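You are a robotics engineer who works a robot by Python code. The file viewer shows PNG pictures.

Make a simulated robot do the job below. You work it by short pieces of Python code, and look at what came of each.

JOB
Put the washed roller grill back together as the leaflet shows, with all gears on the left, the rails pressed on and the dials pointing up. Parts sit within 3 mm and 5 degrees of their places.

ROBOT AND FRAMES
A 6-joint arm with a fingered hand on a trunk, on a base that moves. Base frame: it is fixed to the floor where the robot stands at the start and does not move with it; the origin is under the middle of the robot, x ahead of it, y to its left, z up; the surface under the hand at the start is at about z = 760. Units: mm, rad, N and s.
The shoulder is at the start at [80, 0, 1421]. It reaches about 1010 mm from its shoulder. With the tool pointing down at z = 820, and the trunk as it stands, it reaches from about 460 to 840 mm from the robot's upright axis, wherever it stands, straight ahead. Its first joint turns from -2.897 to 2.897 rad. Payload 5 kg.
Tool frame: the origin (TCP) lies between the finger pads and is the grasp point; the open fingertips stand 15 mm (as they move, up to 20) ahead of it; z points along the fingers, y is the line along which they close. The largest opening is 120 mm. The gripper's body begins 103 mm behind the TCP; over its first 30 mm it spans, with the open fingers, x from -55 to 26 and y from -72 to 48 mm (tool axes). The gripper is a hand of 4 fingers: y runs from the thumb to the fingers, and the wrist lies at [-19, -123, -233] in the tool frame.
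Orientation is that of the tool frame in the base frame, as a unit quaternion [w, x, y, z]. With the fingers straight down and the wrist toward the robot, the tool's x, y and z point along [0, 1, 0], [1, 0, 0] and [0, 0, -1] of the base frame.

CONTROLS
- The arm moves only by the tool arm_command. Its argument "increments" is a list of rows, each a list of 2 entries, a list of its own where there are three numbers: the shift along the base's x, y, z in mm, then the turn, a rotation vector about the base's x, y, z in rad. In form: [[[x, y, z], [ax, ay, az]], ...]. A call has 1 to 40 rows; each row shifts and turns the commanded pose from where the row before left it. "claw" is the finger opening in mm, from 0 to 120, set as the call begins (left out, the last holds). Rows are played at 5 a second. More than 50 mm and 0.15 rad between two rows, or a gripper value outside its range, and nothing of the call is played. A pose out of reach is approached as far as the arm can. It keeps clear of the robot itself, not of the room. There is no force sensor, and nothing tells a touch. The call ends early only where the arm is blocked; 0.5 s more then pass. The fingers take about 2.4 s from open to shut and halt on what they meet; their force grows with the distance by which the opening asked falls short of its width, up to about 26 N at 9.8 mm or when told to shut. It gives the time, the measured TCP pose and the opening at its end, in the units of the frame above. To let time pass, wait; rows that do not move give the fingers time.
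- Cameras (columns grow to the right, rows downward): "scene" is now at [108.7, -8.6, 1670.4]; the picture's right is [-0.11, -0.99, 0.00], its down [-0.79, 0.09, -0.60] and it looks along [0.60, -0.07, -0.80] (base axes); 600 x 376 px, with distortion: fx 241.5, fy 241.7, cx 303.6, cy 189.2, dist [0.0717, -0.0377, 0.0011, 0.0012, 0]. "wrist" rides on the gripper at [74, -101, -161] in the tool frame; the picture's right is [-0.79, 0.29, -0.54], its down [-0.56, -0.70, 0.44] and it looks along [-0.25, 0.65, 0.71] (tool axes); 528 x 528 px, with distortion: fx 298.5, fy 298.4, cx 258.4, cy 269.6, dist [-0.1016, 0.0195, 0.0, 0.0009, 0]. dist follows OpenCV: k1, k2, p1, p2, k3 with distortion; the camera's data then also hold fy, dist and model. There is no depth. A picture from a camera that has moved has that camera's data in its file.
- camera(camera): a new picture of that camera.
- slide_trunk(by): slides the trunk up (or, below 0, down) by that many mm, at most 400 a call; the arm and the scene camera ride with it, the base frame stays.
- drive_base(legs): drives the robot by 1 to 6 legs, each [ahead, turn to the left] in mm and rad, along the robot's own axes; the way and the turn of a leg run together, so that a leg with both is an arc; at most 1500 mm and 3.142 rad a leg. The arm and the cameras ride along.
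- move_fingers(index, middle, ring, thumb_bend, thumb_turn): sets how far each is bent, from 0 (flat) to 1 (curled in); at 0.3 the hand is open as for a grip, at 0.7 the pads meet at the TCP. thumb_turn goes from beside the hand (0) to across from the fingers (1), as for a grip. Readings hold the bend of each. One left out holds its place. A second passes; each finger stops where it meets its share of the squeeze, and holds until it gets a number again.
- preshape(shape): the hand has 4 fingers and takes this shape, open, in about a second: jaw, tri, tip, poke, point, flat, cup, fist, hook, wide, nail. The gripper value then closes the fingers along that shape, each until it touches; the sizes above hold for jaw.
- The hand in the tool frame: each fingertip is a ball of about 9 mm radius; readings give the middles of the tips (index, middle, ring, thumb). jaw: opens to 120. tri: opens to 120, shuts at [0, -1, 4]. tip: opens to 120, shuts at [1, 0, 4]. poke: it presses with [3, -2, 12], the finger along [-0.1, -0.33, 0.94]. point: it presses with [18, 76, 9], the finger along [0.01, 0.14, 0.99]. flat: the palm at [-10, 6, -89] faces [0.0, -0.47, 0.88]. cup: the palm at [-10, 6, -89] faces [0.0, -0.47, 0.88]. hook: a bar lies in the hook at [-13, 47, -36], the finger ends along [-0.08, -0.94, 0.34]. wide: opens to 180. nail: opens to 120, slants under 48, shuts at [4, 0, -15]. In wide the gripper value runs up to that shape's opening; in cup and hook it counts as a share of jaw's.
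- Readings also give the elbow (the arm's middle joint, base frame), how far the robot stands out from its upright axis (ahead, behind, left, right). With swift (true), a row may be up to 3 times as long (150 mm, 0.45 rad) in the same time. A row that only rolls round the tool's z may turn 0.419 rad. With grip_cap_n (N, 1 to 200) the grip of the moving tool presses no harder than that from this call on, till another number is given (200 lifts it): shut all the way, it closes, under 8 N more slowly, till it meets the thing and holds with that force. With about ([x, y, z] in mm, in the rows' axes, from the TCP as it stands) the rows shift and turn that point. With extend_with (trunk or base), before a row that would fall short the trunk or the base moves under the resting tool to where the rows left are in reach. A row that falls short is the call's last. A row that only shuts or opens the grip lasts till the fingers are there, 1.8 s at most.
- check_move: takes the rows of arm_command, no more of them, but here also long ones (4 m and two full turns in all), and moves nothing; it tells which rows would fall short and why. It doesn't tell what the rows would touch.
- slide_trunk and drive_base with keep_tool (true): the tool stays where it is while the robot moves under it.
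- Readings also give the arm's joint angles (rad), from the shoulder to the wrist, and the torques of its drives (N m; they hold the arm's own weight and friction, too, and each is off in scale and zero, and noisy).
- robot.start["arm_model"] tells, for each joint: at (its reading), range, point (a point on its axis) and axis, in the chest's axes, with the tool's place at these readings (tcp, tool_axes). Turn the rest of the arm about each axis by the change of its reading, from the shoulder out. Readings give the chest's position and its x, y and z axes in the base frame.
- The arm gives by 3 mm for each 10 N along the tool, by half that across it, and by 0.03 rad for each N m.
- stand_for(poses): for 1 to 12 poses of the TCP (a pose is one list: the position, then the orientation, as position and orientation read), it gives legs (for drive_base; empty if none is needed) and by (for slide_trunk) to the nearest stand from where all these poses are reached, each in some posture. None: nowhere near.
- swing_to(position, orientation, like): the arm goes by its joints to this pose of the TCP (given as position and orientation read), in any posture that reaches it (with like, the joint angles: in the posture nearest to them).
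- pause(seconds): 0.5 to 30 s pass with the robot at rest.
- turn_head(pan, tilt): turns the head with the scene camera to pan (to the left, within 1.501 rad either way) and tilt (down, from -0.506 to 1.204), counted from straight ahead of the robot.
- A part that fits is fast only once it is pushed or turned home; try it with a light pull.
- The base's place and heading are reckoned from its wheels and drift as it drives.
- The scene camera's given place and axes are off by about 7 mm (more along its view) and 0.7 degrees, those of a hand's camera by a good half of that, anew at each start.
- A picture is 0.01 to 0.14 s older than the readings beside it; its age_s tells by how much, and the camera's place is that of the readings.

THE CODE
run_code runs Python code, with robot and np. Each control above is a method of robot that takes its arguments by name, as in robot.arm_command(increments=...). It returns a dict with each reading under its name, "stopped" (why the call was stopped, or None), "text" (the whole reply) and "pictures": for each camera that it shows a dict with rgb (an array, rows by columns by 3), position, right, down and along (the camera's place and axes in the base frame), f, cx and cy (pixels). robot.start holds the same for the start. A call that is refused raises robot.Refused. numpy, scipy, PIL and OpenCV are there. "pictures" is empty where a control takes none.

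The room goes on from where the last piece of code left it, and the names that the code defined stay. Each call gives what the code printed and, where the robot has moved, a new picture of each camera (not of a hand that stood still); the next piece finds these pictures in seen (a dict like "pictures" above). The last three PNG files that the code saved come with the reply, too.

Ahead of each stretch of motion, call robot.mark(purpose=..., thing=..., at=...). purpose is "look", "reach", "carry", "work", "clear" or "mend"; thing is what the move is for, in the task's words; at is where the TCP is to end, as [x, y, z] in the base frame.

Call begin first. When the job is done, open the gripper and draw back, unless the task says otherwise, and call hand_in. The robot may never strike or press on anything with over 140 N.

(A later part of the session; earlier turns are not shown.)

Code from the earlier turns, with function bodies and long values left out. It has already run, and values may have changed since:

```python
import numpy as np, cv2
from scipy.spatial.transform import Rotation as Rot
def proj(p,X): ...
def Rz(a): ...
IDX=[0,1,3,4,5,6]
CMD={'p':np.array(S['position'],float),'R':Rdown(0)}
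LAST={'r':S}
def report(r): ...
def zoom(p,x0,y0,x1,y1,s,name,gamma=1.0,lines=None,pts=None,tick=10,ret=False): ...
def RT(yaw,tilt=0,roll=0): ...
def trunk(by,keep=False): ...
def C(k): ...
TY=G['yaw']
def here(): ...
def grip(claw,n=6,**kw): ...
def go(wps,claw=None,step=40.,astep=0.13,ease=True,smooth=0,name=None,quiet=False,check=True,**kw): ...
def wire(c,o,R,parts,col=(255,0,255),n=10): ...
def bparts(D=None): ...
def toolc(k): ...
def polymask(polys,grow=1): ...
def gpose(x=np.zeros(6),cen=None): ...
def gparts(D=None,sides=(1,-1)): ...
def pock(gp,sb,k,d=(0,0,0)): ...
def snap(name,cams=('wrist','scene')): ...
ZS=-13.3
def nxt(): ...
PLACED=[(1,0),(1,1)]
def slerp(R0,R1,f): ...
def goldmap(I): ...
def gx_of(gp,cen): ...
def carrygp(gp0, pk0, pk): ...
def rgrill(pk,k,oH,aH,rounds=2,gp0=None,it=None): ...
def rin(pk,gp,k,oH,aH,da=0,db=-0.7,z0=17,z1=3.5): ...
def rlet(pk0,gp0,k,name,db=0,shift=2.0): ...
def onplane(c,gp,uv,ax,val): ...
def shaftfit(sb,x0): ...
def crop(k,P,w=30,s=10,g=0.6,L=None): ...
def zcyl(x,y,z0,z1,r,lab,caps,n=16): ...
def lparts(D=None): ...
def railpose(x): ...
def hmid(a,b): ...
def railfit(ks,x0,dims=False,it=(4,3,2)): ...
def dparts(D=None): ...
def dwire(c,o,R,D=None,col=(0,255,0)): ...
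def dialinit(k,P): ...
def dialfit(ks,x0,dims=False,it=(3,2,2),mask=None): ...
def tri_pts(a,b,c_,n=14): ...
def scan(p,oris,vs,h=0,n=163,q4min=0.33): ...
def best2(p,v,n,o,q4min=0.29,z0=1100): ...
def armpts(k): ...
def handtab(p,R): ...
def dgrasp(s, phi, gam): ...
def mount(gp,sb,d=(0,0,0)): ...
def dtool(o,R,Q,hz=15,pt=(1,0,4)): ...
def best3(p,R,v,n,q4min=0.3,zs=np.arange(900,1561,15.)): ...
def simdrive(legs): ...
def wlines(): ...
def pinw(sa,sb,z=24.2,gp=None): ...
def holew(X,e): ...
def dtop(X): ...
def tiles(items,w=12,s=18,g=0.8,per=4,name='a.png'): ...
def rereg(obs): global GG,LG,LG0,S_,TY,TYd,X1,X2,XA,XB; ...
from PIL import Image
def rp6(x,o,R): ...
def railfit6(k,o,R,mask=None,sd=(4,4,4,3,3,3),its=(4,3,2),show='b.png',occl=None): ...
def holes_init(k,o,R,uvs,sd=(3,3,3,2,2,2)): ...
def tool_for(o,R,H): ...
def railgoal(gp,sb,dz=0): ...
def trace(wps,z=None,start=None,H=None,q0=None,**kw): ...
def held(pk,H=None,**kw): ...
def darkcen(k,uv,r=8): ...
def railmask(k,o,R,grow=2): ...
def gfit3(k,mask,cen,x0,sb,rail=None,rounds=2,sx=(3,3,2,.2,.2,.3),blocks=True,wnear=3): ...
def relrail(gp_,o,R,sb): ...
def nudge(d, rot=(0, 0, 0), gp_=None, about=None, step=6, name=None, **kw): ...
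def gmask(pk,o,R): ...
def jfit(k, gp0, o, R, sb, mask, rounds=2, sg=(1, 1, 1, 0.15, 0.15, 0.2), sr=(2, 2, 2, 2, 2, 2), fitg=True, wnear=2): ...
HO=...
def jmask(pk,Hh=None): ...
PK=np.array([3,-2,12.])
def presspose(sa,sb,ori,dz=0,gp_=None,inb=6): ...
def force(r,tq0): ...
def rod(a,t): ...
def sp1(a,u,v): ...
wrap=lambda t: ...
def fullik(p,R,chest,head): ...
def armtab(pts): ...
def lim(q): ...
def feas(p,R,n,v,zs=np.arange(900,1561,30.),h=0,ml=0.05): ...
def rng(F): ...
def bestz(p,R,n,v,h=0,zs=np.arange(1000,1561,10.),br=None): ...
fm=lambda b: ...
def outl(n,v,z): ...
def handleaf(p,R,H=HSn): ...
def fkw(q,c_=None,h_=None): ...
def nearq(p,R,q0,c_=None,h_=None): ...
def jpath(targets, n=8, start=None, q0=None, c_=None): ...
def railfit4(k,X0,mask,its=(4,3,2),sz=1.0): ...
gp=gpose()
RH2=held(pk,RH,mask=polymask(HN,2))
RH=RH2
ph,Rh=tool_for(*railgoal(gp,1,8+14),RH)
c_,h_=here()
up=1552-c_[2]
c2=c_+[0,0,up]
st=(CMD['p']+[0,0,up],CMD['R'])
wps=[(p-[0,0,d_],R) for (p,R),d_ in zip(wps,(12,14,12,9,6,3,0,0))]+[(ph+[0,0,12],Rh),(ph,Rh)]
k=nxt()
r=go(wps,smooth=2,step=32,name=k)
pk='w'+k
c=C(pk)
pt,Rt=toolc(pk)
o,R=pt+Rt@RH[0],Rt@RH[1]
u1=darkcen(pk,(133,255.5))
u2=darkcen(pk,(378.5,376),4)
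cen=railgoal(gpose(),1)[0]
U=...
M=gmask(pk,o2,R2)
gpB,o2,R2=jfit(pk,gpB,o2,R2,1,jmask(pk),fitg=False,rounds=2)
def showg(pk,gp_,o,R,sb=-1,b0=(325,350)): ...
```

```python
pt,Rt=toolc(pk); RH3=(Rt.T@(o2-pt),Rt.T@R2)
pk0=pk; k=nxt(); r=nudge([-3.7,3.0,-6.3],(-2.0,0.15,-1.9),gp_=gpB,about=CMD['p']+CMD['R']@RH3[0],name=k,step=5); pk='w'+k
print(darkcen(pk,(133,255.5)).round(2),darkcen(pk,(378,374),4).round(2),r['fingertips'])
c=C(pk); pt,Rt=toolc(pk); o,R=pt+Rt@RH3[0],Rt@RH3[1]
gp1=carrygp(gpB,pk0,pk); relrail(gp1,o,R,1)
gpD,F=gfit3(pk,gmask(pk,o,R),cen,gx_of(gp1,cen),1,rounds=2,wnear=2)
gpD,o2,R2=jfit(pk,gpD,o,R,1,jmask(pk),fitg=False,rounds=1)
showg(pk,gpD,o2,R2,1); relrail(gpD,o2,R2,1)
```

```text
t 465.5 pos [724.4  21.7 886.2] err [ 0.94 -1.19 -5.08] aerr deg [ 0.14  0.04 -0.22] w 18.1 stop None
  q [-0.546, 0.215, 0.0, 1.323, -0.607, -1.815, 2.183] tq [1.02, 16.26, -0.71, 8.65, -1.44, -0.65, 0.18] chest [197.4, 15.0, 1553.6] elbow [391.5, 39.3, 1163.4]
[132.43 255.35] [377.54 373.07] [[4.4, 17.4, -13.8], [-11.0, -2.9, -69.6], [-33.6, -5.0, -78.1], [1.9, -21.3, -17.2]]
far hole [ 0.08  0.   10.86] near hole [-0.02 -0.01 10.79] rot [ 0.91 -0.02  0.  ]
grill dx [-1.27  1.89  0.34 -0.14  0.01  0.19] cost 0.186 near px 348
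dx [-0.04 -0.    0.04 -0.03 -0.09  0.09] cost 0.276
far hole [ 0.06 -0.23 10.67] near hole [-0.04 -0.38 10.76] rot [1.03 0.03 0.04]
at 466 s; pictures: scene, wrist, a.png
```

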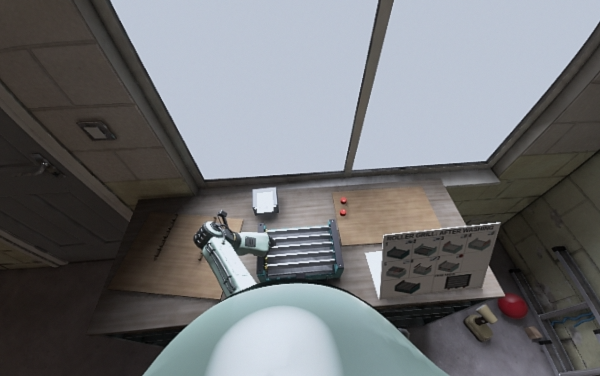

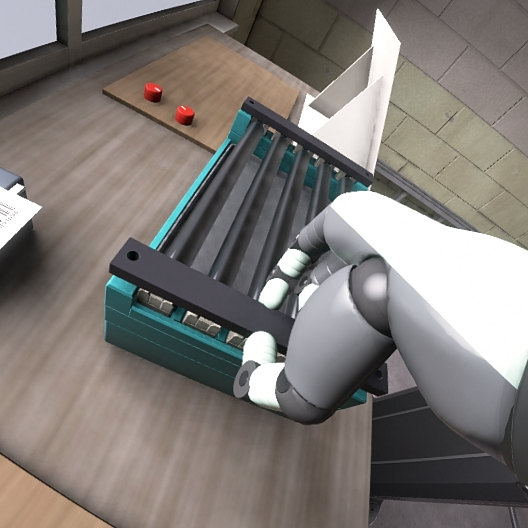

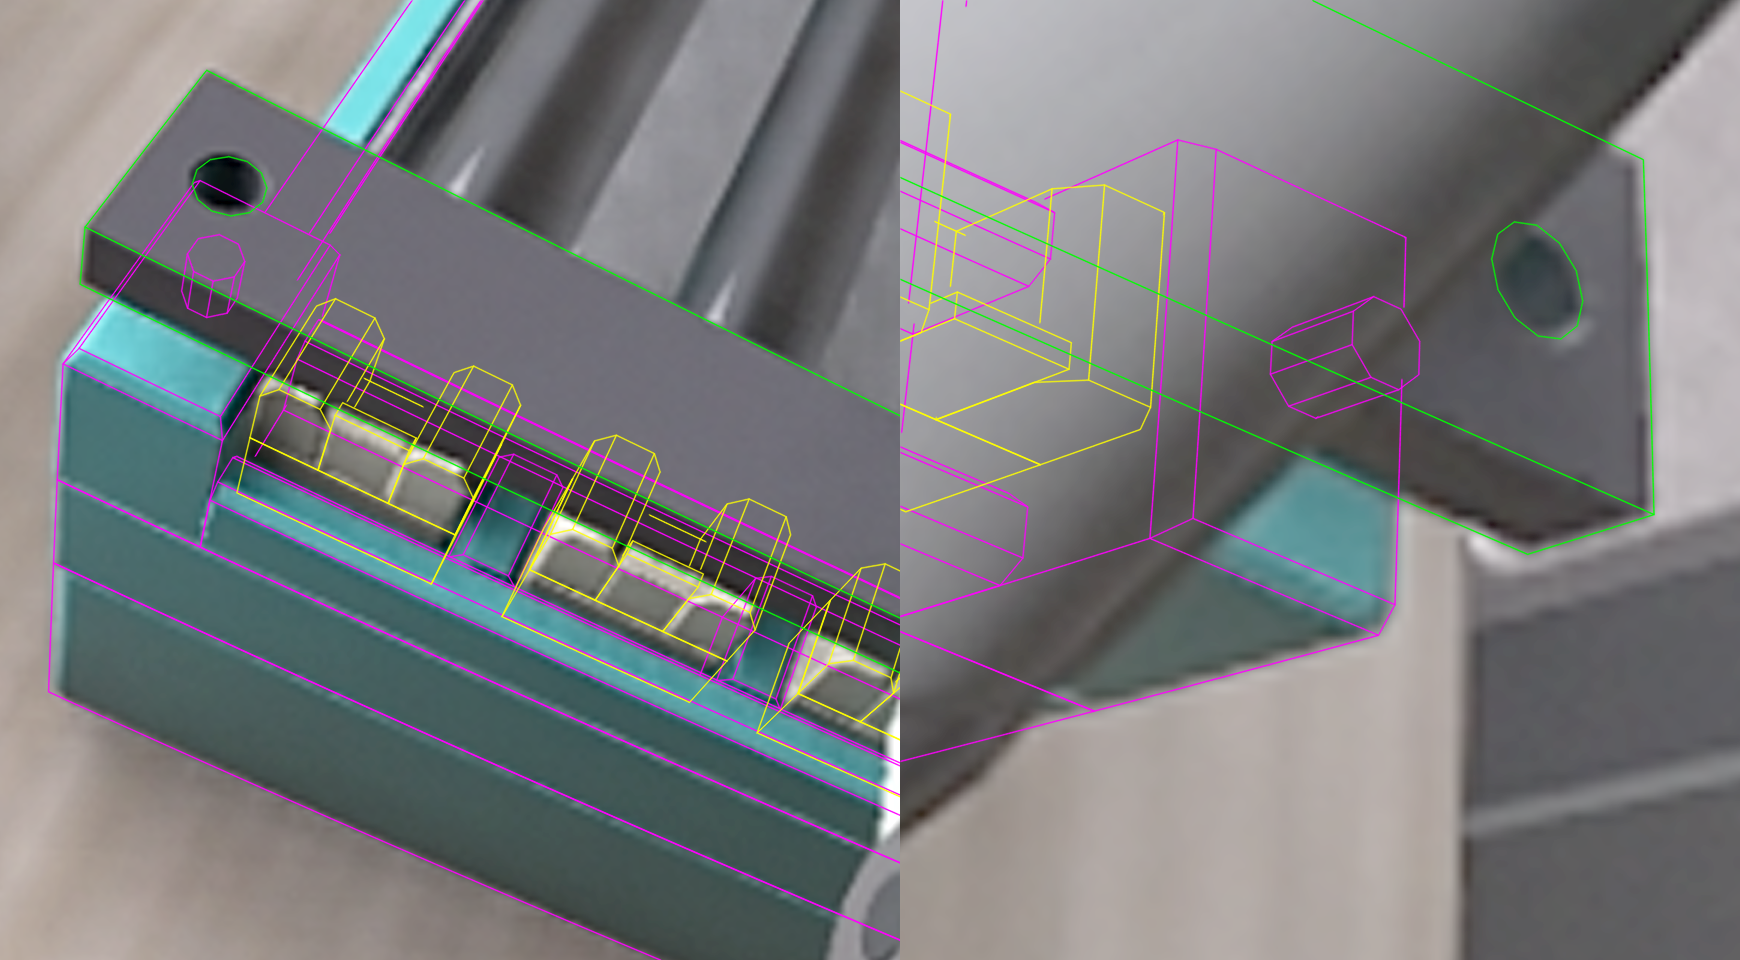

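```python
pt,Rt=toolc(pk); RH3=(Rt.T@(o2-pt),Rt.T@R2); tq0=np.array(r['joint torques'])
pk0=pk; r=trunk(-7); k=nxt(); snap(k); pk='w'+k
print(darkcen(pk,(133,255.5)).round(2),darkcen(pk,(378,374),4).round(2),r['fingertips'],force(r,tq0))
c=C(pk); pt,Rt=toolc(pk); o,R=pt+Rt@RH3[0],Rt@RH3[1]
gp1=carrygp(gpD,pk0,pk); relrail(gp1,o,R,1)
gpE,F=gfit3(pk,gmask(pk,o,R),cen,gx_of(gp1,cen),1,rounds=2,wnear=2)
gpE,o2,R2=jfit(pk,gpE,o,R,1,jmask(pk),fitg=False,rounds=2)
showg(pk,gpE,o2,R2,1); relrail(gpE,o2,R2,1)
```

```text
t 466.2 pos [726.3  19.9 880.7] err [ 2.84 -2.99 -6.08] aerr deg [ 0.14  0.04 -0.22] w 18.1 stop None
  q [-0.546, 0.216, 0.0, 1.316, -0.606, -1.812, 2.185] tq [0.55, 16.62, -0.4, 7.59, -1.28, -0.39, 0.25] chest [195.9, 14.5, 1549.1] elbow [392.3, 40.2, 1160.2]
[132.8 254.6] [377.07 373.  ] [[4.4, 17.4, -13.8], [-11.0, -2.9, -69.6], [-33.6, -5.0, -78.1], [1.9, -21.3, -17.2]] [-0.8 -0.3  1.8]
far hole [ 0.06 -0.22  6.17] near hole [-0.04 -0.37  6.26] rot [1.03 0.03 0.04]
grill dx [-1.77  0.48  0.31 -0.03 -0.19  0.2 ] cost 0.154 near px 395
dx [-0.02 -0.14  0.07 -0.23 -0.31 -0.09] cost 0.221
far hole [ 0.58 -0.6   4.58] near hole [ 0.49 -0.21  4.02] rot [ 0.77 -0.17 -0.12]
at 466 s; pictures: scene, wrist, a.png
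```

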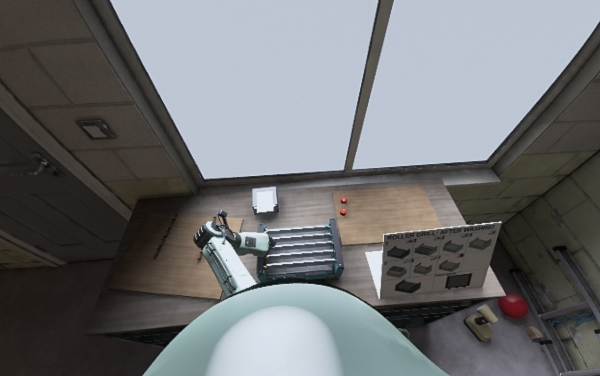

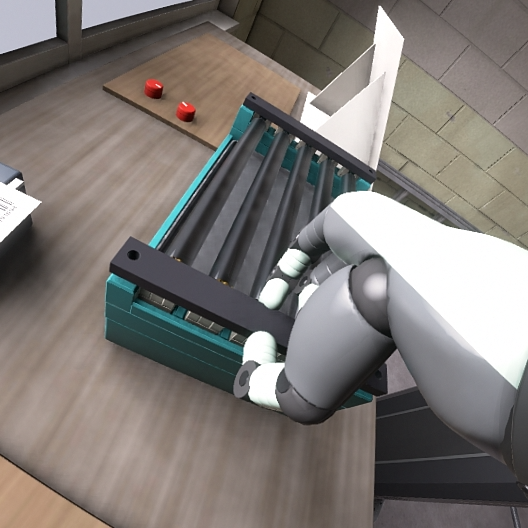

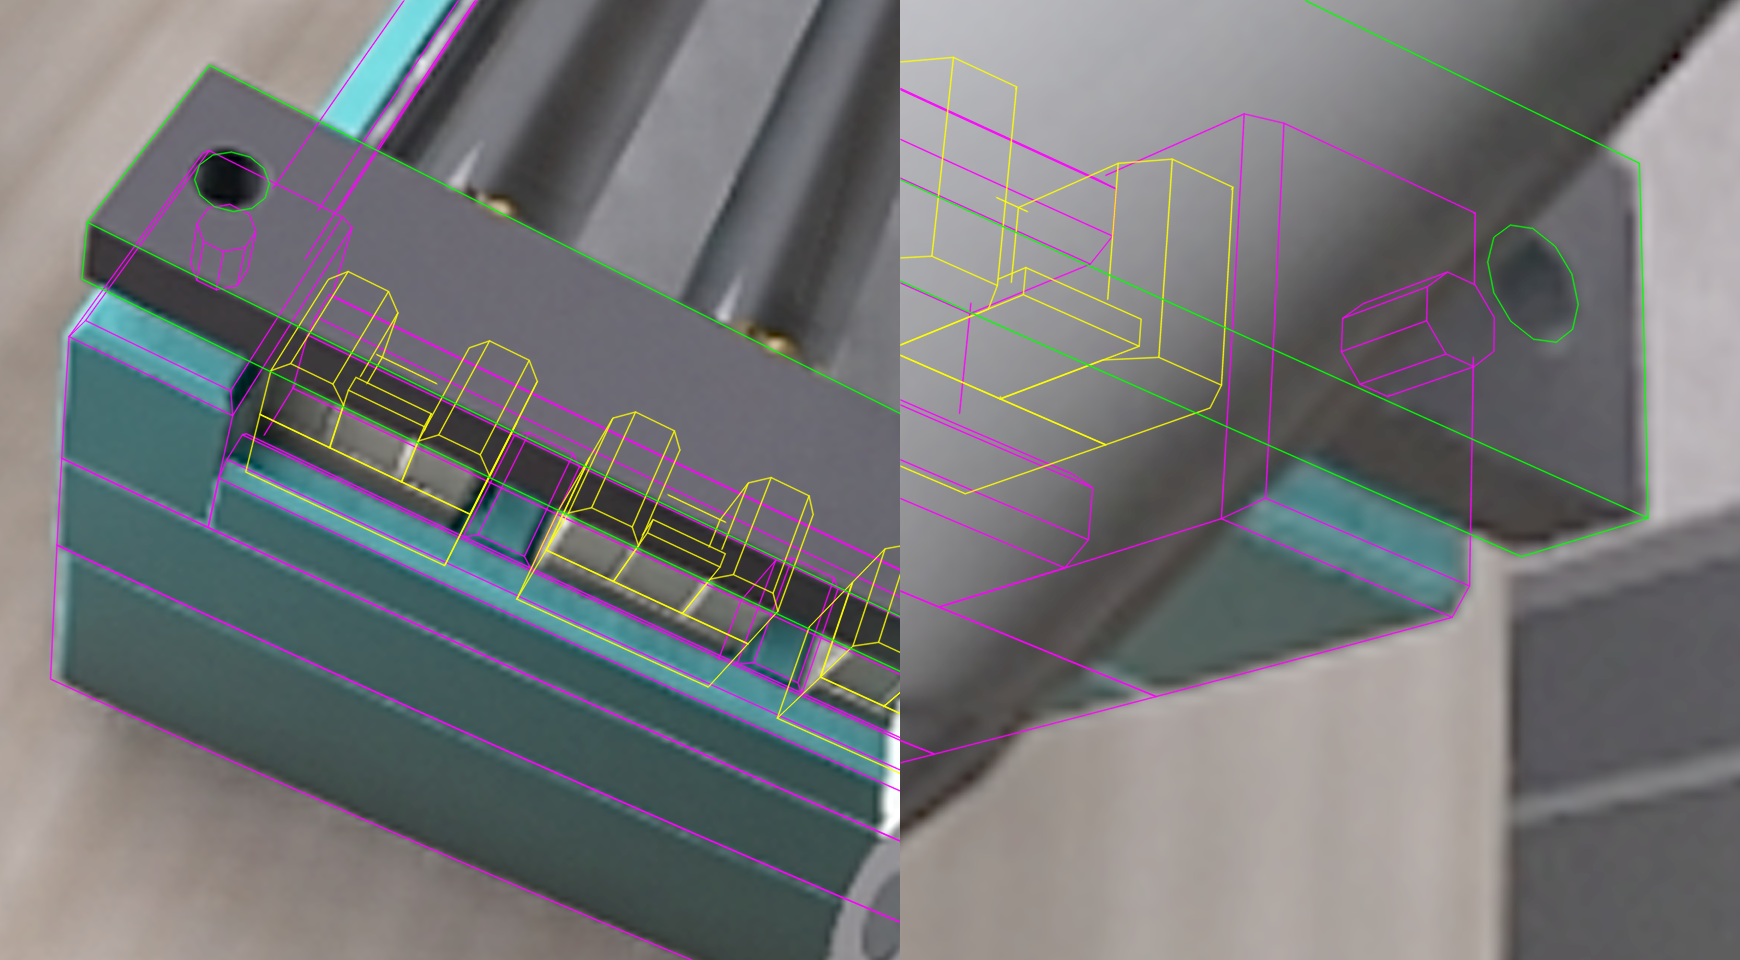

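```python
robot.mark(purpose='clear',thing='rail 2',at=(CMD['p']+[0,0,30]).round(0).tolist())
r=grip(31,1)
pk0=pk; k=nxt(); snap(k); pk='w'+k; c=C(pk)
a=zoom(c,100,230,160,300,12,'',0.55,ret=True); b=zoom(c,335,350,395,420,12,'',0.5,ret=True); Image.fromarray(np.hstack([a,b])).save('b.png')
gp1=carrygp(gpE,pk0,pk); o,R=railgoal(gp1,1,0.5)
gpF,o2,R2=jfit(pk,gp1,o,R,1,jmask(pk,HO),fitg=False,rounds=2,sr=(0.7,0.5,2,1,1,0.3))
showg(pk,gpF,o2,R2,1); relrail(gpF,o2,R2,1)
```

```text
t 467.7 pos [726.3  20.1 880.7] err [ 2.84 -2.79 -6.08] aerr deg [ 0.14  0.04 -0.22] w 32.2 stop None
  q [-0.546, 0.216, 0.0, 1.316, -0.606, -1.812, 2.187] tq [1.12, 15.49, -0.55, 8.19, -1.31, -0.55, 0.23] chest [195.8, 14.6, 1549.2] elbow [392.3, 40.2, 1160.2]
  tips [[2.7, 24.9, -15.4], [-10.6, -3.8, -57.3], [-33.3, -8.4, -65.5], [3.1, -25.9, -17.4]] bend [0.71, 0.93, 0.95, 0.48, 1.0]
dx [ 0.01 -0.77 -0.24 -0.13  0.12  0.05] cost 0.21
far hole [ 0.06 -0.69  0.06] near hole [-0.04 -0.85  0.46] rot [-0.13  0.12  0.05]
at 468 s; pictures: scene, wrist, b.png, a.png
```

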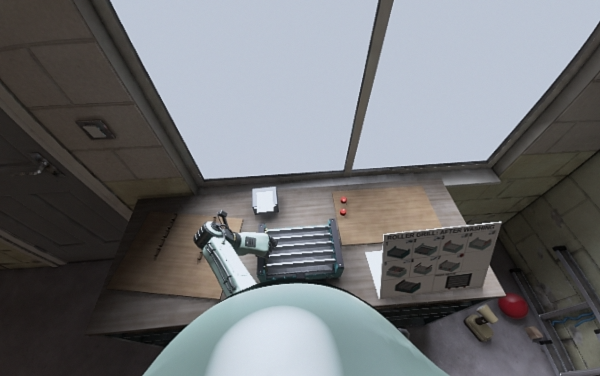

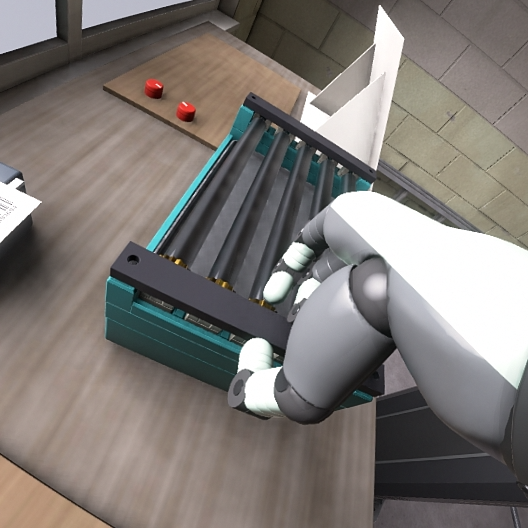

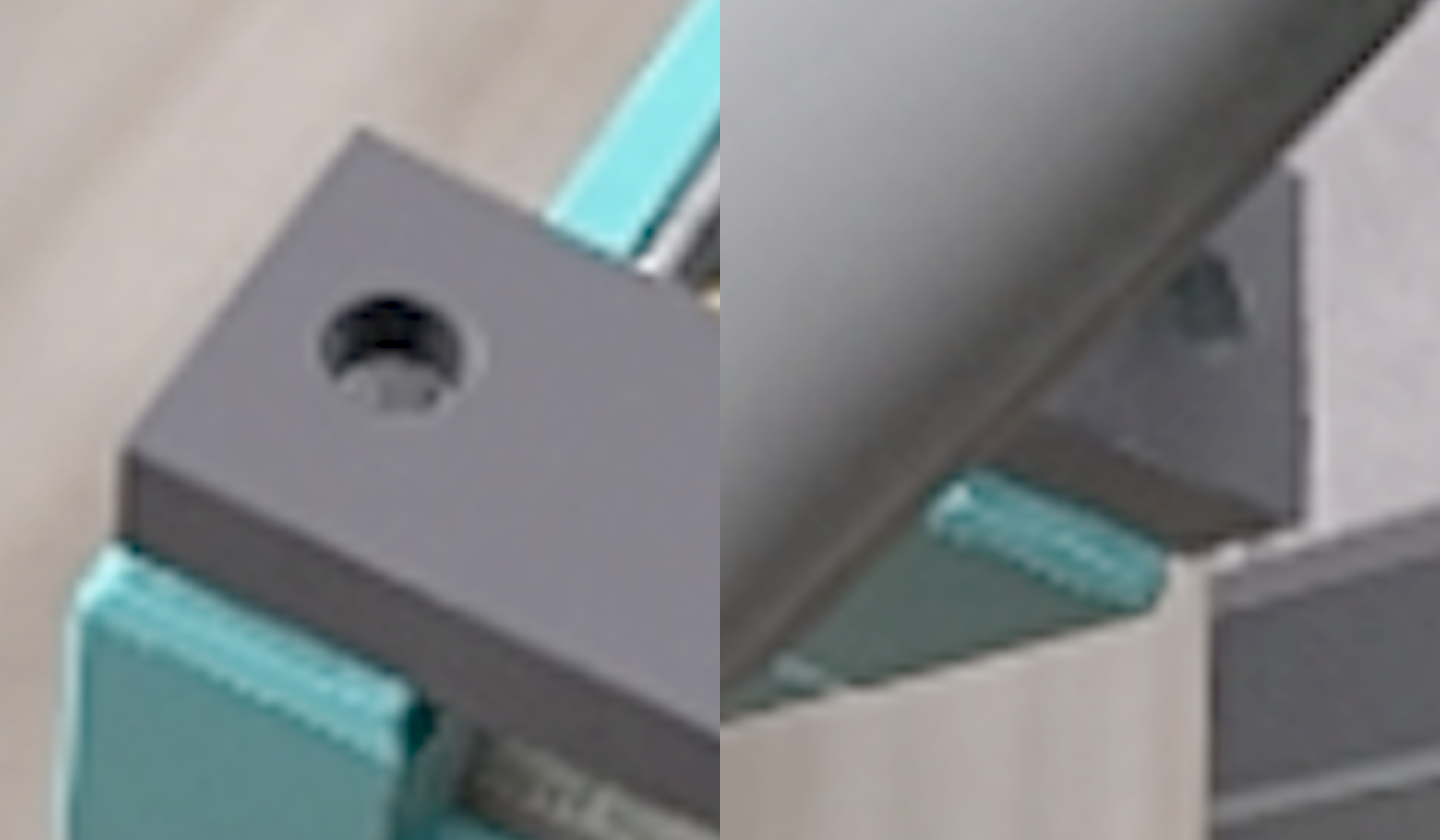

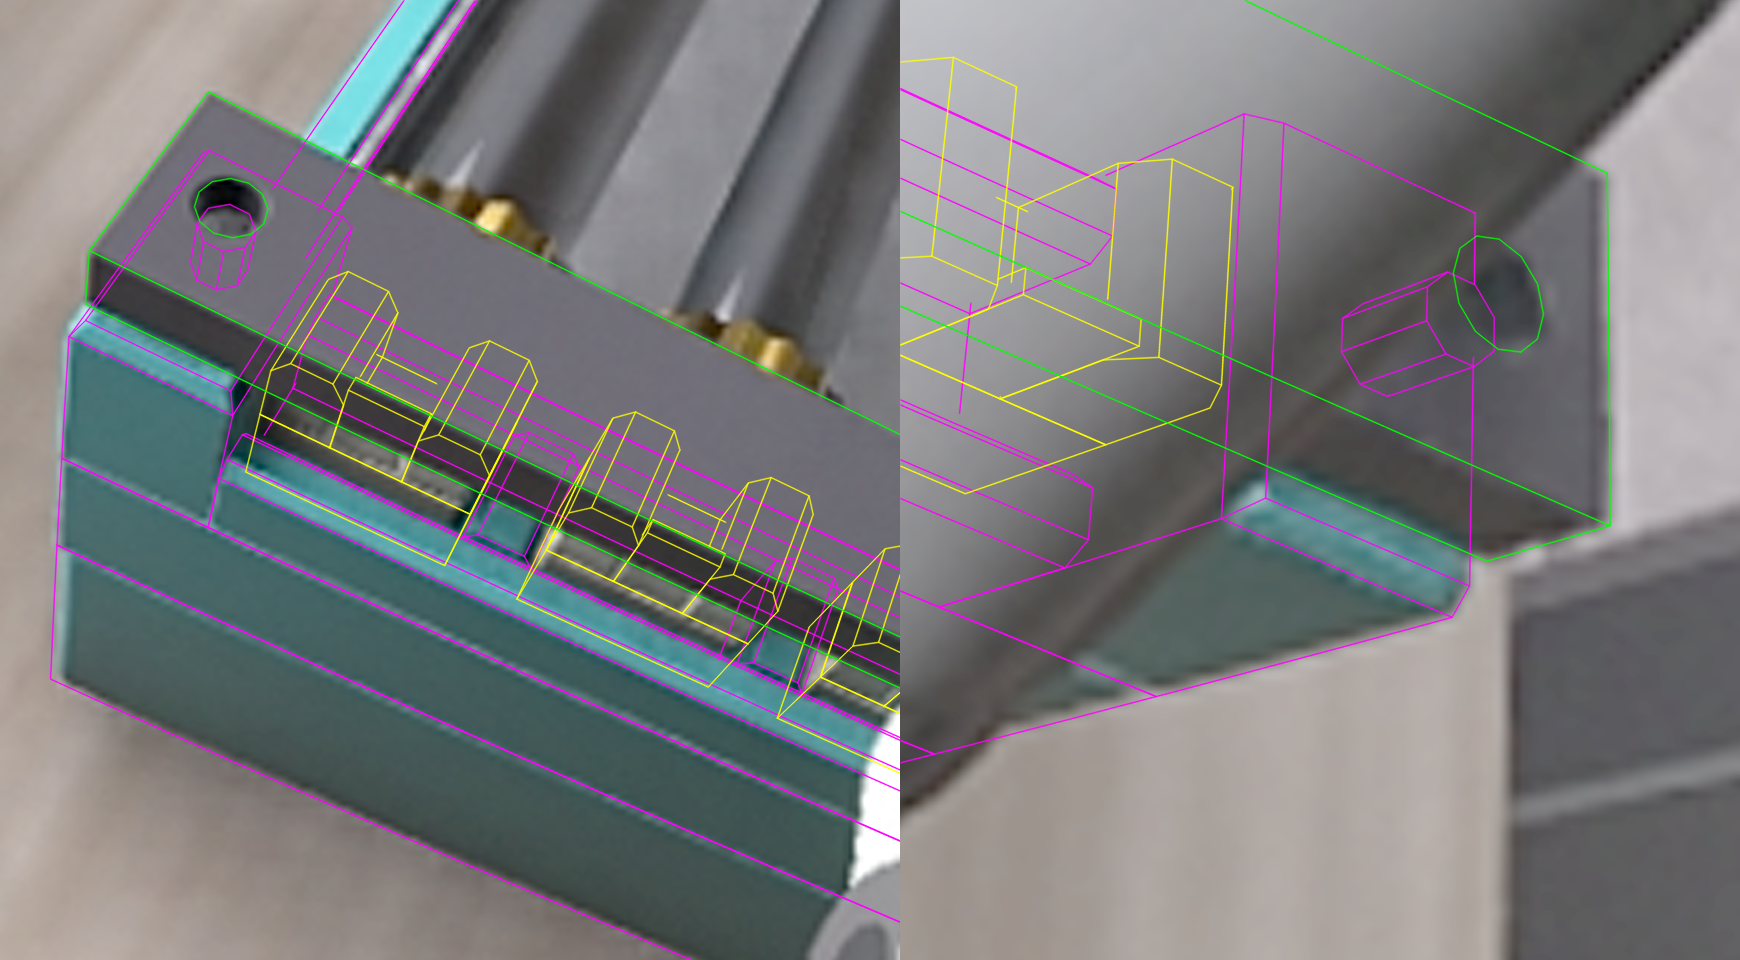

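```python
gpL=gpF; pt,Rt=toolc(pk); off=pt-CMD['p']; print(off)
c_,h_=here(); q0=np.array(LAST['r']['joint angles'])
BALL=np.array([3.7,0.9,3.9])
def presspose(sa,sb,ori,dz,gp_): R=RT(*ori); return gp_[0]+gp_[1]@[sa*90,sb*151.1,27+9.5+dz]-R@BALL,R
for ori in [(-90,2,8),(-90,10,8),(-85,10,8),(-80,10,10),(-90,10,15)]:
    for sa in(1,-1):
        for dz in(22,-14):
            p,R=presspose(sa,1,ori,dz,gpL); q=nearq(p,R,q0); f=R@[-0.1,-0.33,0.94]
            print(ori,sa,dz,q[IDX].round(2),'finger off vertical',np.degrees(np.arccos(-f[2]/np.linalg.norm(f))).round(0))
```

```text
[ 2.14 -3.11 -6.23]
(-90, 2, 8) 1 22 [-0.47  0.4   1.16 -0.66 -1.78  2.06] finger off vertical 17.0
(-90, 2, 8) 1 -14 [-0.47  0.43  1.02 -0.65 -1.68  2.14] finger off vertical 17.0
(-90, 2, 8) -1 22 [-0.7   0.02  1.68 -0.64 -2.02  2.17] finger off vertical 17.0
(-90, 2, 8) -1 -14 [-0.7   0.02  1.57 -0.62 -1.94  2.23] finger off vertical 17.0
(-90, 10, 8) 1 22 [-0.52  0.47  0.98 -0.76 -1.8   2.14] finger off vertical 10.0
(-90, 10, 8) 1 -14 [-0.52  0.51  0.8  -0.74 -1.7   2.24] finger off vertical 10.0
(-90, 10, 8) -1 22 [-0.75  0.08  1.55 -0.73 -2.08  2.2 ] finger off vertical 10.0
(-90, 10, 8) -1 -14 [-0.75  0.09  1.43 -0.7  -2.    2.28] finger off vertical 10.0
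(-85, 10, 8) 1 22 [-0.52  0.43  1.06 -0.79 -1.77  2.06] finger off vertical 10.0
(-85, 10, 8) 1 -14 [-0.52  0.46  0.9  -0.77 -1.67  2.15] finger off vertical 10.0
(-85, 10, 8) -1 22 [-0.77  0.04  1.59 -0.76 -2.04  2.14] finger off vertical 10.0
(-85, 10, 8) -1 -14 [-0.76  0.05  1.47 -0.72 -1.96  2.22] finger off vertical 10.0
(-80, 10, 10) 1 22 [-0.53  0.36  1.16 -0.81 -1.71  2.01] finger off vertical 10.0
(-80, 10, 10) 1 -14 [-0.53  0.39  1.01 -0.81 -1.63  2.09] finger off vertical 10.0
(-80, 10, 10) -1 22 [-0.79 -0.01  1.64 -0.79 -1.98  2.11] finger off vertical 10.0
(-80, 10, 10) -1 -14 [-0.79  0.    1.52 -0.76 -1.9   2.19] finger off vertical 10.0
(-90, 10, 15) 1 22 [-0.54  0.41  1.06 -0.81 -1.76  2.23] finger off vertical 13.0
(-90, 10, 15) 1 -14 [-0.54  0.45  0.9  -0.79 -1.67  2.32] finger off vertical 13.0
(-90, 10, 15) -1 22 [-0.79  0.04  1.58 -0.77 -2.04  2.31] finger off vertical 13.0
(-90, 10, 15) -1 -14 [-0.79  0.05  1.46 -0.74 -1.96  2.39] finger off vertical 13.0
at 468 s; pictures: none, as the robot has not moved
```

```python
OP=(-75,10,12)
p1,Rq=presspose(-1,1,OP,22,gpL); p1=p1-off
print(nearq(p1,Rq,q0)[IDX].round(2))
robot.mark(purpose='reach',thing='rail 2',at=(p1+off).round(0).tolist())
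wps=[(CMD['p']+[0,0,26],CMD['R']),(CMD['p']*0.6+p1*0.4+[0,0,24],slerp(CMD['R'],Rq,0.6)),(p1,Rq)]
trace(wps,smooth=1,step=25)
r=go(wps,smooth=1,step=25)
r=robot.preshape(shape='poke'); LAST['r']=r; print(r['fingertips'],r['bend'],r['width']); tq0=np.array(r['joint torques'])
k=nxt(); snap(k); pk='w'+k; c=C(pk)
pt,Rt=toolc(pk); og,Rg=railgoal(gpL,1); print('ball in rail',Rg.T@(pt+Rt@BALL-og))
zoom(c,0,130,330,440,3,'a.png',0.7,lines=wire(c,og,Rg,lparts(),(0,255,0)),pts=[pt+Rt@PK])
```

```text
[-0.82 -0.06  1.71 -0.82 -1.93  2.07]
[694. 197. 900.] 0.0 413.0 55.0  [-0.56  0.21  1.39 -0.62 -1.87  2.16]
[685. 197. 914.] 0.0 413.0 68.0  [-0.58  0.17  1.46 -0.65 -1.9   2.12]
[668. 197. 923.] 0.0 415.0 76.0  [-0.64  0.11  1.54 -0.72 -1.9   2.07]
[646. 197. 927.] 0.0 417.0 79.0  [-0.7   0.05  1.61 -0.77 -1.9   2.05]
[626. 197. 929.] 0.0 419.0 80.0  [-0.75  0.    1.66 -0.79 -1.91  2.06]
[610. 197. 929.] 0.0 422.0 82.0  [-0.8  -0.04  1.69 -0.81 -1.92  2.07]
[601. 196. 930.] 0.0 423.0 84.0  [-0.82 -0.06  1.71 -0.82 -1.93  2.07]
t 469.5 pos [633.4  42.4 921.5] err [ 2.54 -2.63 -8.29] aerr deg [ 0.1  -0.49 -0.11] w 32.2 stop None
  q [-0.815, -0.058, 0.0, 1.689, -0.815, -1.904, 2.089] tq [1.52, 9.78, 0.03, 7.67, -1.51, -0.53, 0.1] chest [195.4, 14.4, 1549.2] elbow [288.5, 8.8, 1140.6]
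[[2.7, 7.2, 5.6], [-11.6, -3.2, -50.7], [-32.5, -8.6, -58.6], [13.5, 0.1, -46.8]] [0.65, 0.9, 0.92, 1.0, 0.93] 0.0
ball in rail [-90.39   1.02  40.77]
at 471 s; pictures: scene, wrist, a.png
```

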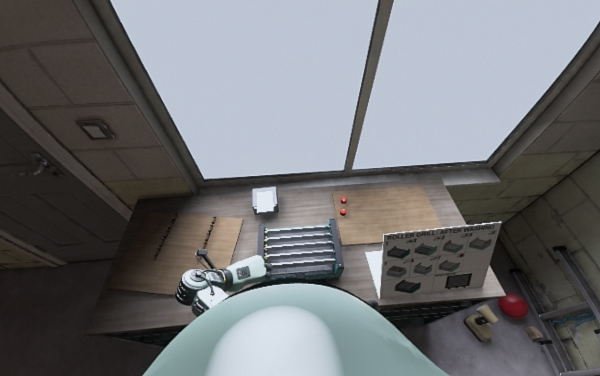

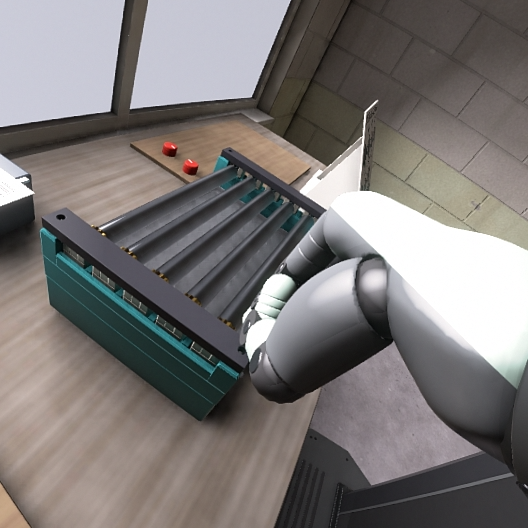

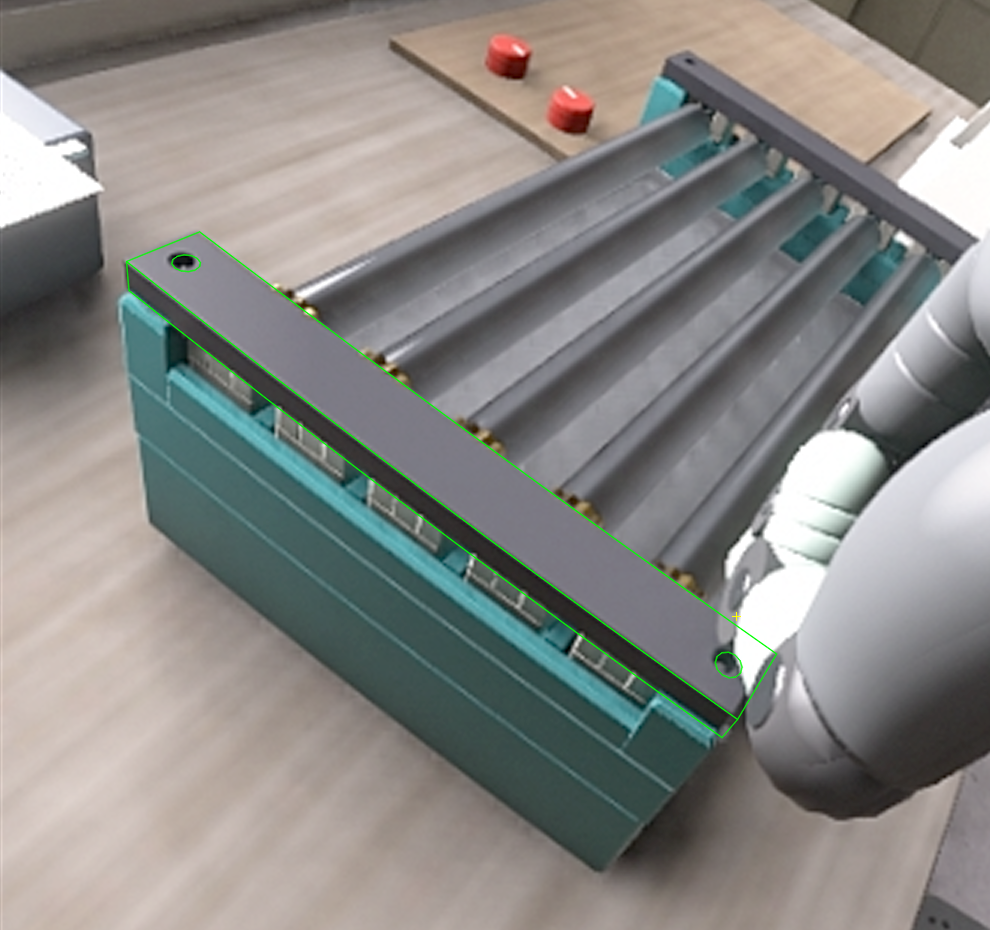

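```python
def rows_go(rows,**kw):
    r=robot.arm_command(increments=[[list(map(float,a)),[0,0,0]] for a in rows],**kw); LAST['r']=r; CMD['p']=CMD['p']+np.sum(rows,0); report(r); return r
pn=CMD['p']+Rg@[0,-1.5,-32]
robot.mark(purpose='work',thing='rail 2',at=(pn+off+[0,0,12]).round(0).tolist())
r=rows_go([Rg@[0,-0.7,-7],Rg@[0,-0.8,-8],[0,0,-5],[0,0,-4],[0,0,-4],[0,0,-4]])
print(force(r,tq0),r['fingertips'],r['bend'])
k=nxt(); snap(k); pk='w'+k; c=C(pk)
zoom(c,20,180,300,420,3.6,'a.png',0.7)
```

```text
t 472.8 pos [632.8  41.  904. ] err [ 2.25 -2.56  6.21] aerr deg [-0.23 -0.73 -0.24] w 0.0 stop None
  q [-0.813, -0.052, 0.0, 1.62, -0.805, -1.862, 2.143] tq [0.62, 1.66, -0.37, -0.13, 3.51, 0.88, -0.43] chest [194.2, 15.0, 1548.7] elbow [290.7, 9.3, 1140.9]
[-1.8 -1.1 29.6] [[3.6, -0.3, 3.9], [-11.7, -3.9, -55.0], [-32.4, -8.2, -64.7], [7.7, -3.2, -49.5]] [0.71, 0.93, 0.95, 1.0, 1.0]
at 473 s; pictures: scene, wrist, a.png
```

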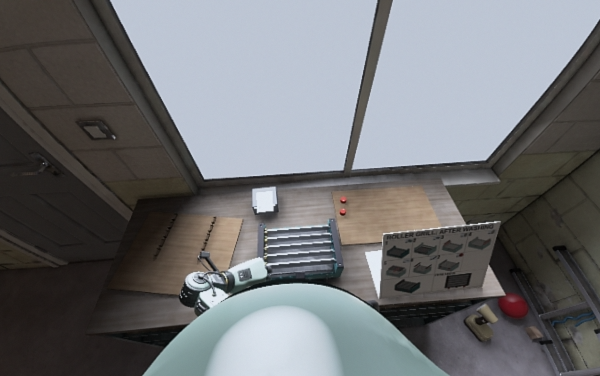

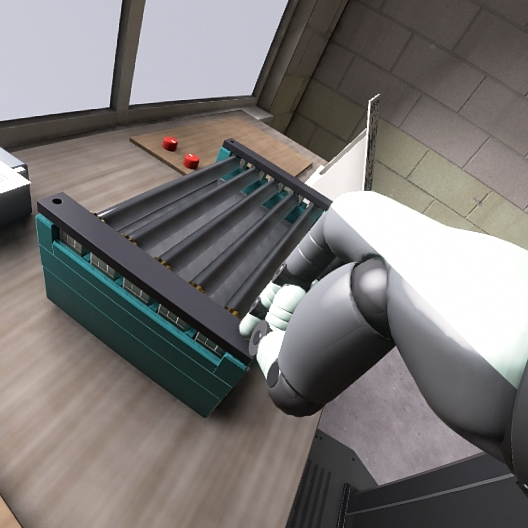

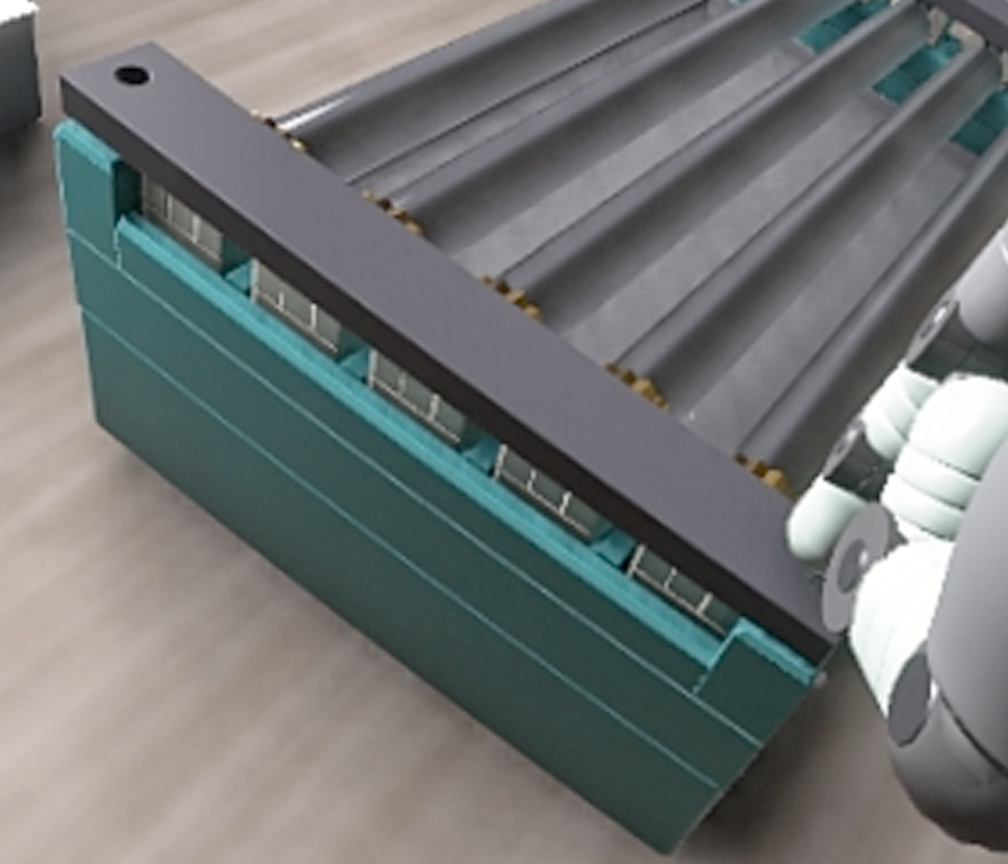

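```python
pn=CMD['p'].copy(); pf=pn+Rg@[181,2.5,0]
robot.mark(purpose='work',thing='rail 2',at=(pf+off+[0,0,12]).round(0).tolist())
wps=[(pn+[0,0,30],Rq),(pn+Rg@[30,0,34],Rq),(pf+Rg@[-30,0,34],Rq),(pf+[0,0,26],Rq)]
k=nxt(); r=go(wps,step=35,smooth=1,name=k); tq0=np.array(r['joint torques']); pk='w'+k
pt,Rt=toolc(pk); b_=Rg.T@(pt+Rt@BALL-og); print('ball in rail',b_)
d_=b_[2]-20.3+11
if abs(b_[0]-90)<5 and abs(b_[1])<4:
    r=rows_go([[0,0,-(d_-17)],[0,0,-5],[0,0,-4],[0,0,-4],[0,0,-4]])
    print(force(r,tq0),r['fingertips'],r['bend'])
    k=nxt(); snap(k); pk='w'+k; c=C(pk)
    zoom(c,170,280,330,440,6,'a.png',0.7)
```

```text
t 475.0 pos [810.   -0.1 917.8] err [ 3.08 -2.89 -6.59] aerr deg [-0.02 -0.02 -0.05] w 0.0 stop None
  q [-0.534, 0.307, 0.0, 1.215, -0.833, -1.628, 1.972] tq [0.5, 17.77, -0.59, 8.2, -1.69, -0.2, 0.24] chest [196.8, 15.0, 1549.6] elbow [424.9, 52.3, 1173.7]
ball in rail [93.14  1.44 35.88]
t 476.3 pos [809.4  -0.1 902.4] err [ 2.48 -2.89  4.59] aerr deg [-0.36 -0.72 -0.14] w 0.0 stop None
  q [-0.539, 0.318, 0.0, 1.145, -0.84, -1.59, 2.026] tq [0.03, 8.95, -0.16, 0.49, 2.66, 1.04, -0.15] chest [192.6, 14.5, 1549.2] elbow [429.6, 51.9, 1173.7]
[-4.1 -1.3 25.2] [[4.2, 0.8, 4.1], [-11.7, -3.9, -55.0], [-32.4, -8.2, -64.7], [8.0, -4.3, -48.5]] [0.71, 0.93, 0.95, 1.0, 1.0]
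at 476 s; pictures: scene, wrist, a.png
```

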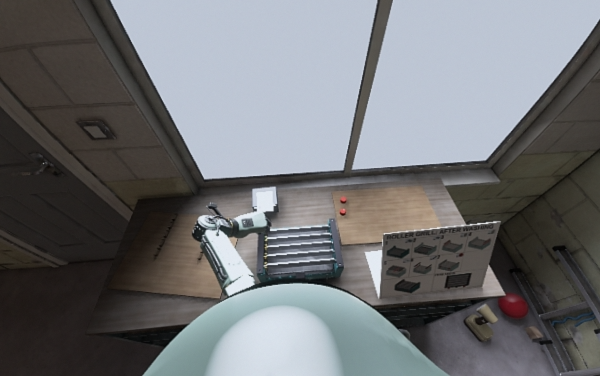

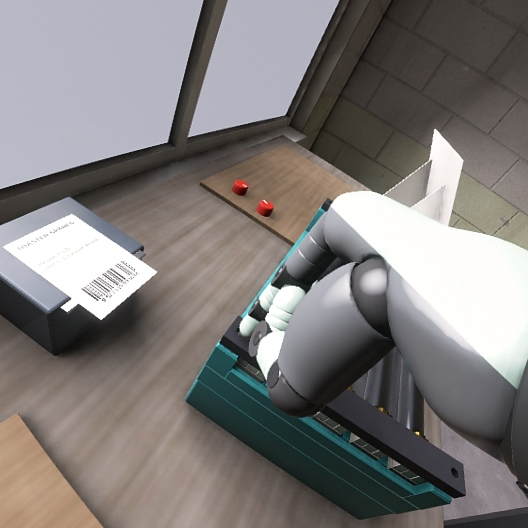

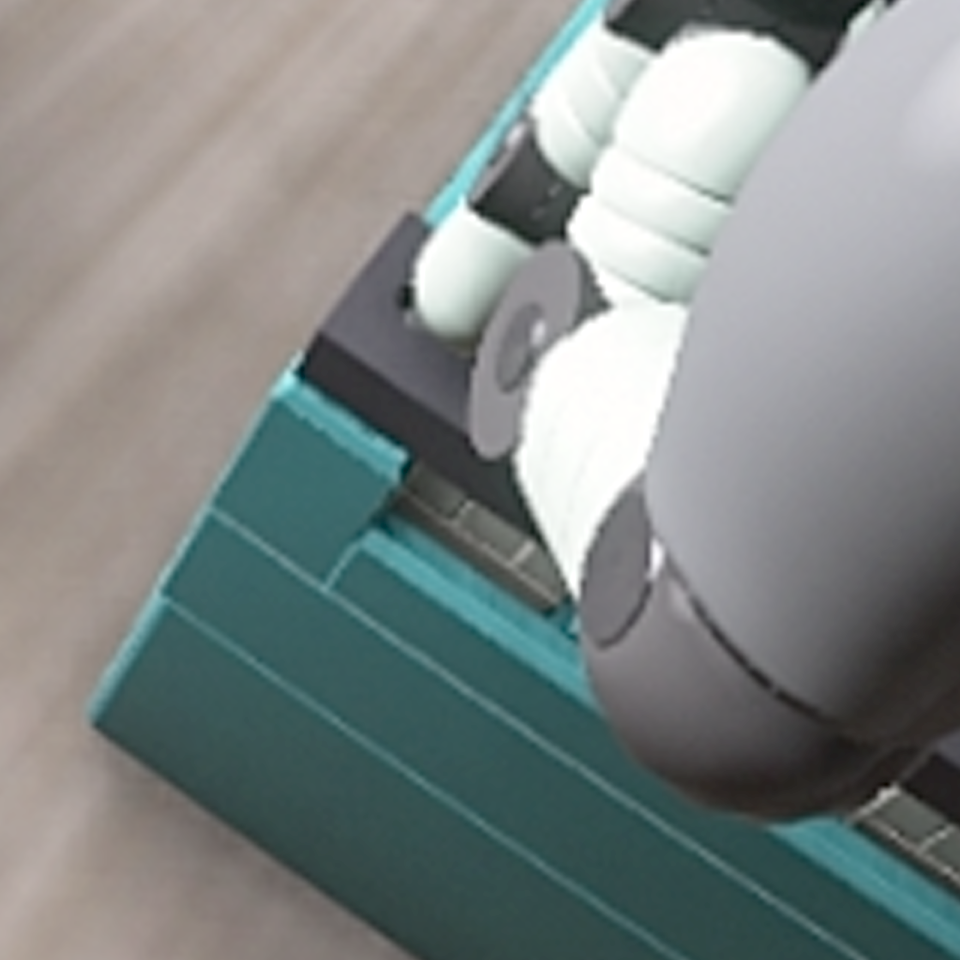

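```python
r=rows_go([[0,0,-3]]); print(force(r,tq0))
off=np.array([2.6,-3.0,-6.3])
Hc=(np.array([-16.0,1.0,-2.6]),RH3[1].copy()); Hc=(RH[0]+RH[1]@[-17.5,0,0],RH[1].copy())
pcK,RcK=tool_for(*railgoal(gpL,1),Hc); pcK=pcK-off
robot.mark(purpose='reach',thing='rail 2',at=(pcK+off).round(0).tolist())
wps=[(CMD['p']+[0,0,32],CMD['R']),(pcK+[0,0,48],RcK)]
r=go(wps,step=30,smooth=1)
r=robot.preshape(shape='nail'); LAST['r']=r; print(r['fingertips'],r['width'])
dz=[2,3,3,3,3,4,6,8,7,4,2]; print(sum(dz))
r=rows_go([[0,0,-z_] for z_ in dz],claw=34); tq0=np.array(r['joint torques'])
k=nxt(); snap(k); pk='w'+k; c=C(pk)
o,R=railfit6(pk,*railgoal(gpL,1),mask=polymask(HO,2),show=None,sd=(3,3,3,0.5,0.5,0.5))
pt,Rt=toolc(pk); print('tips in rail',(np.array(r['fingertips'])[[0,3]]@Rt.T+pt-o)@R)
zoom(c,90,220,420,450,3,'a.png',0.7,lines=wire(c,o,R,lparts(),(0,255,0)))
```

```text
t 476.7 pos [808.9   0.3 902.2] err [ 1.98 -2.49  7.39] aerr deg [-0.57 -0.73 -0.27] w 0.0 stop None
  q [-0.541, 0.318, 0.0, 1.141, -0.843, -1.59, 2.03] tq [-0.18, 5.94, -0.43, -1.15, 3.84, 1.34, -0.28] chest [192.1, 15.6, 1549.7] elbow [429.6, 51.9, 1173.7]
[-4.8 -1.8 31.5]
t 478.2 pos [739.8  18.  923.9] err [ 0.61 -1.14 -6.34] aerr deg [ 0.1   0.03 -0.11] w 0.0 stop None
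  q [-0.518, 0.216, 0.0, 1.454, -0.613, -1.868, 2.063] tq [1.34, 16.52, -0.3, 7.82, -1.27, -0.43, 0.2] chest [196.3, 15.2, 1548.1] elbow [395.0, 37.8, 1158.1]
[[1.4, 63.5, 4.6], [-11.7, -3.9, -55.0], [-32.4, -8.2, -64.7], [0.6, -67.6, 2.8]] 114.0
45
t 481.9 pos [740.6  17.3 878.6] err [ 1.41 -1.84 -6.64] aerr deg [-0.02  0.05 -0.11] w 34.5 stop None
  q [-0.517, 0.227, 0.0, 1.309, -0.593, -1.758, 2.14] tq [0.56, 16.05, -0.25, 8.41, -1.37, -0.57, 0.13] chest [196.5, 15.2, 1548.1] elbow [397.5, 34.0, 1159.2]
dx [ 0.02 -1.09 -1.06 -0.4   0.48 -0.25] cost 0.188 in tool [-16.95   2.54  -0.48] [-1.9  -8.53 -0.6 ]
tips in rail [[ 17.17 -23.58  16.61]
 [ 17.73  28.93  20.12]]
at 482 s; pictures: scene, wrist, a.png
```

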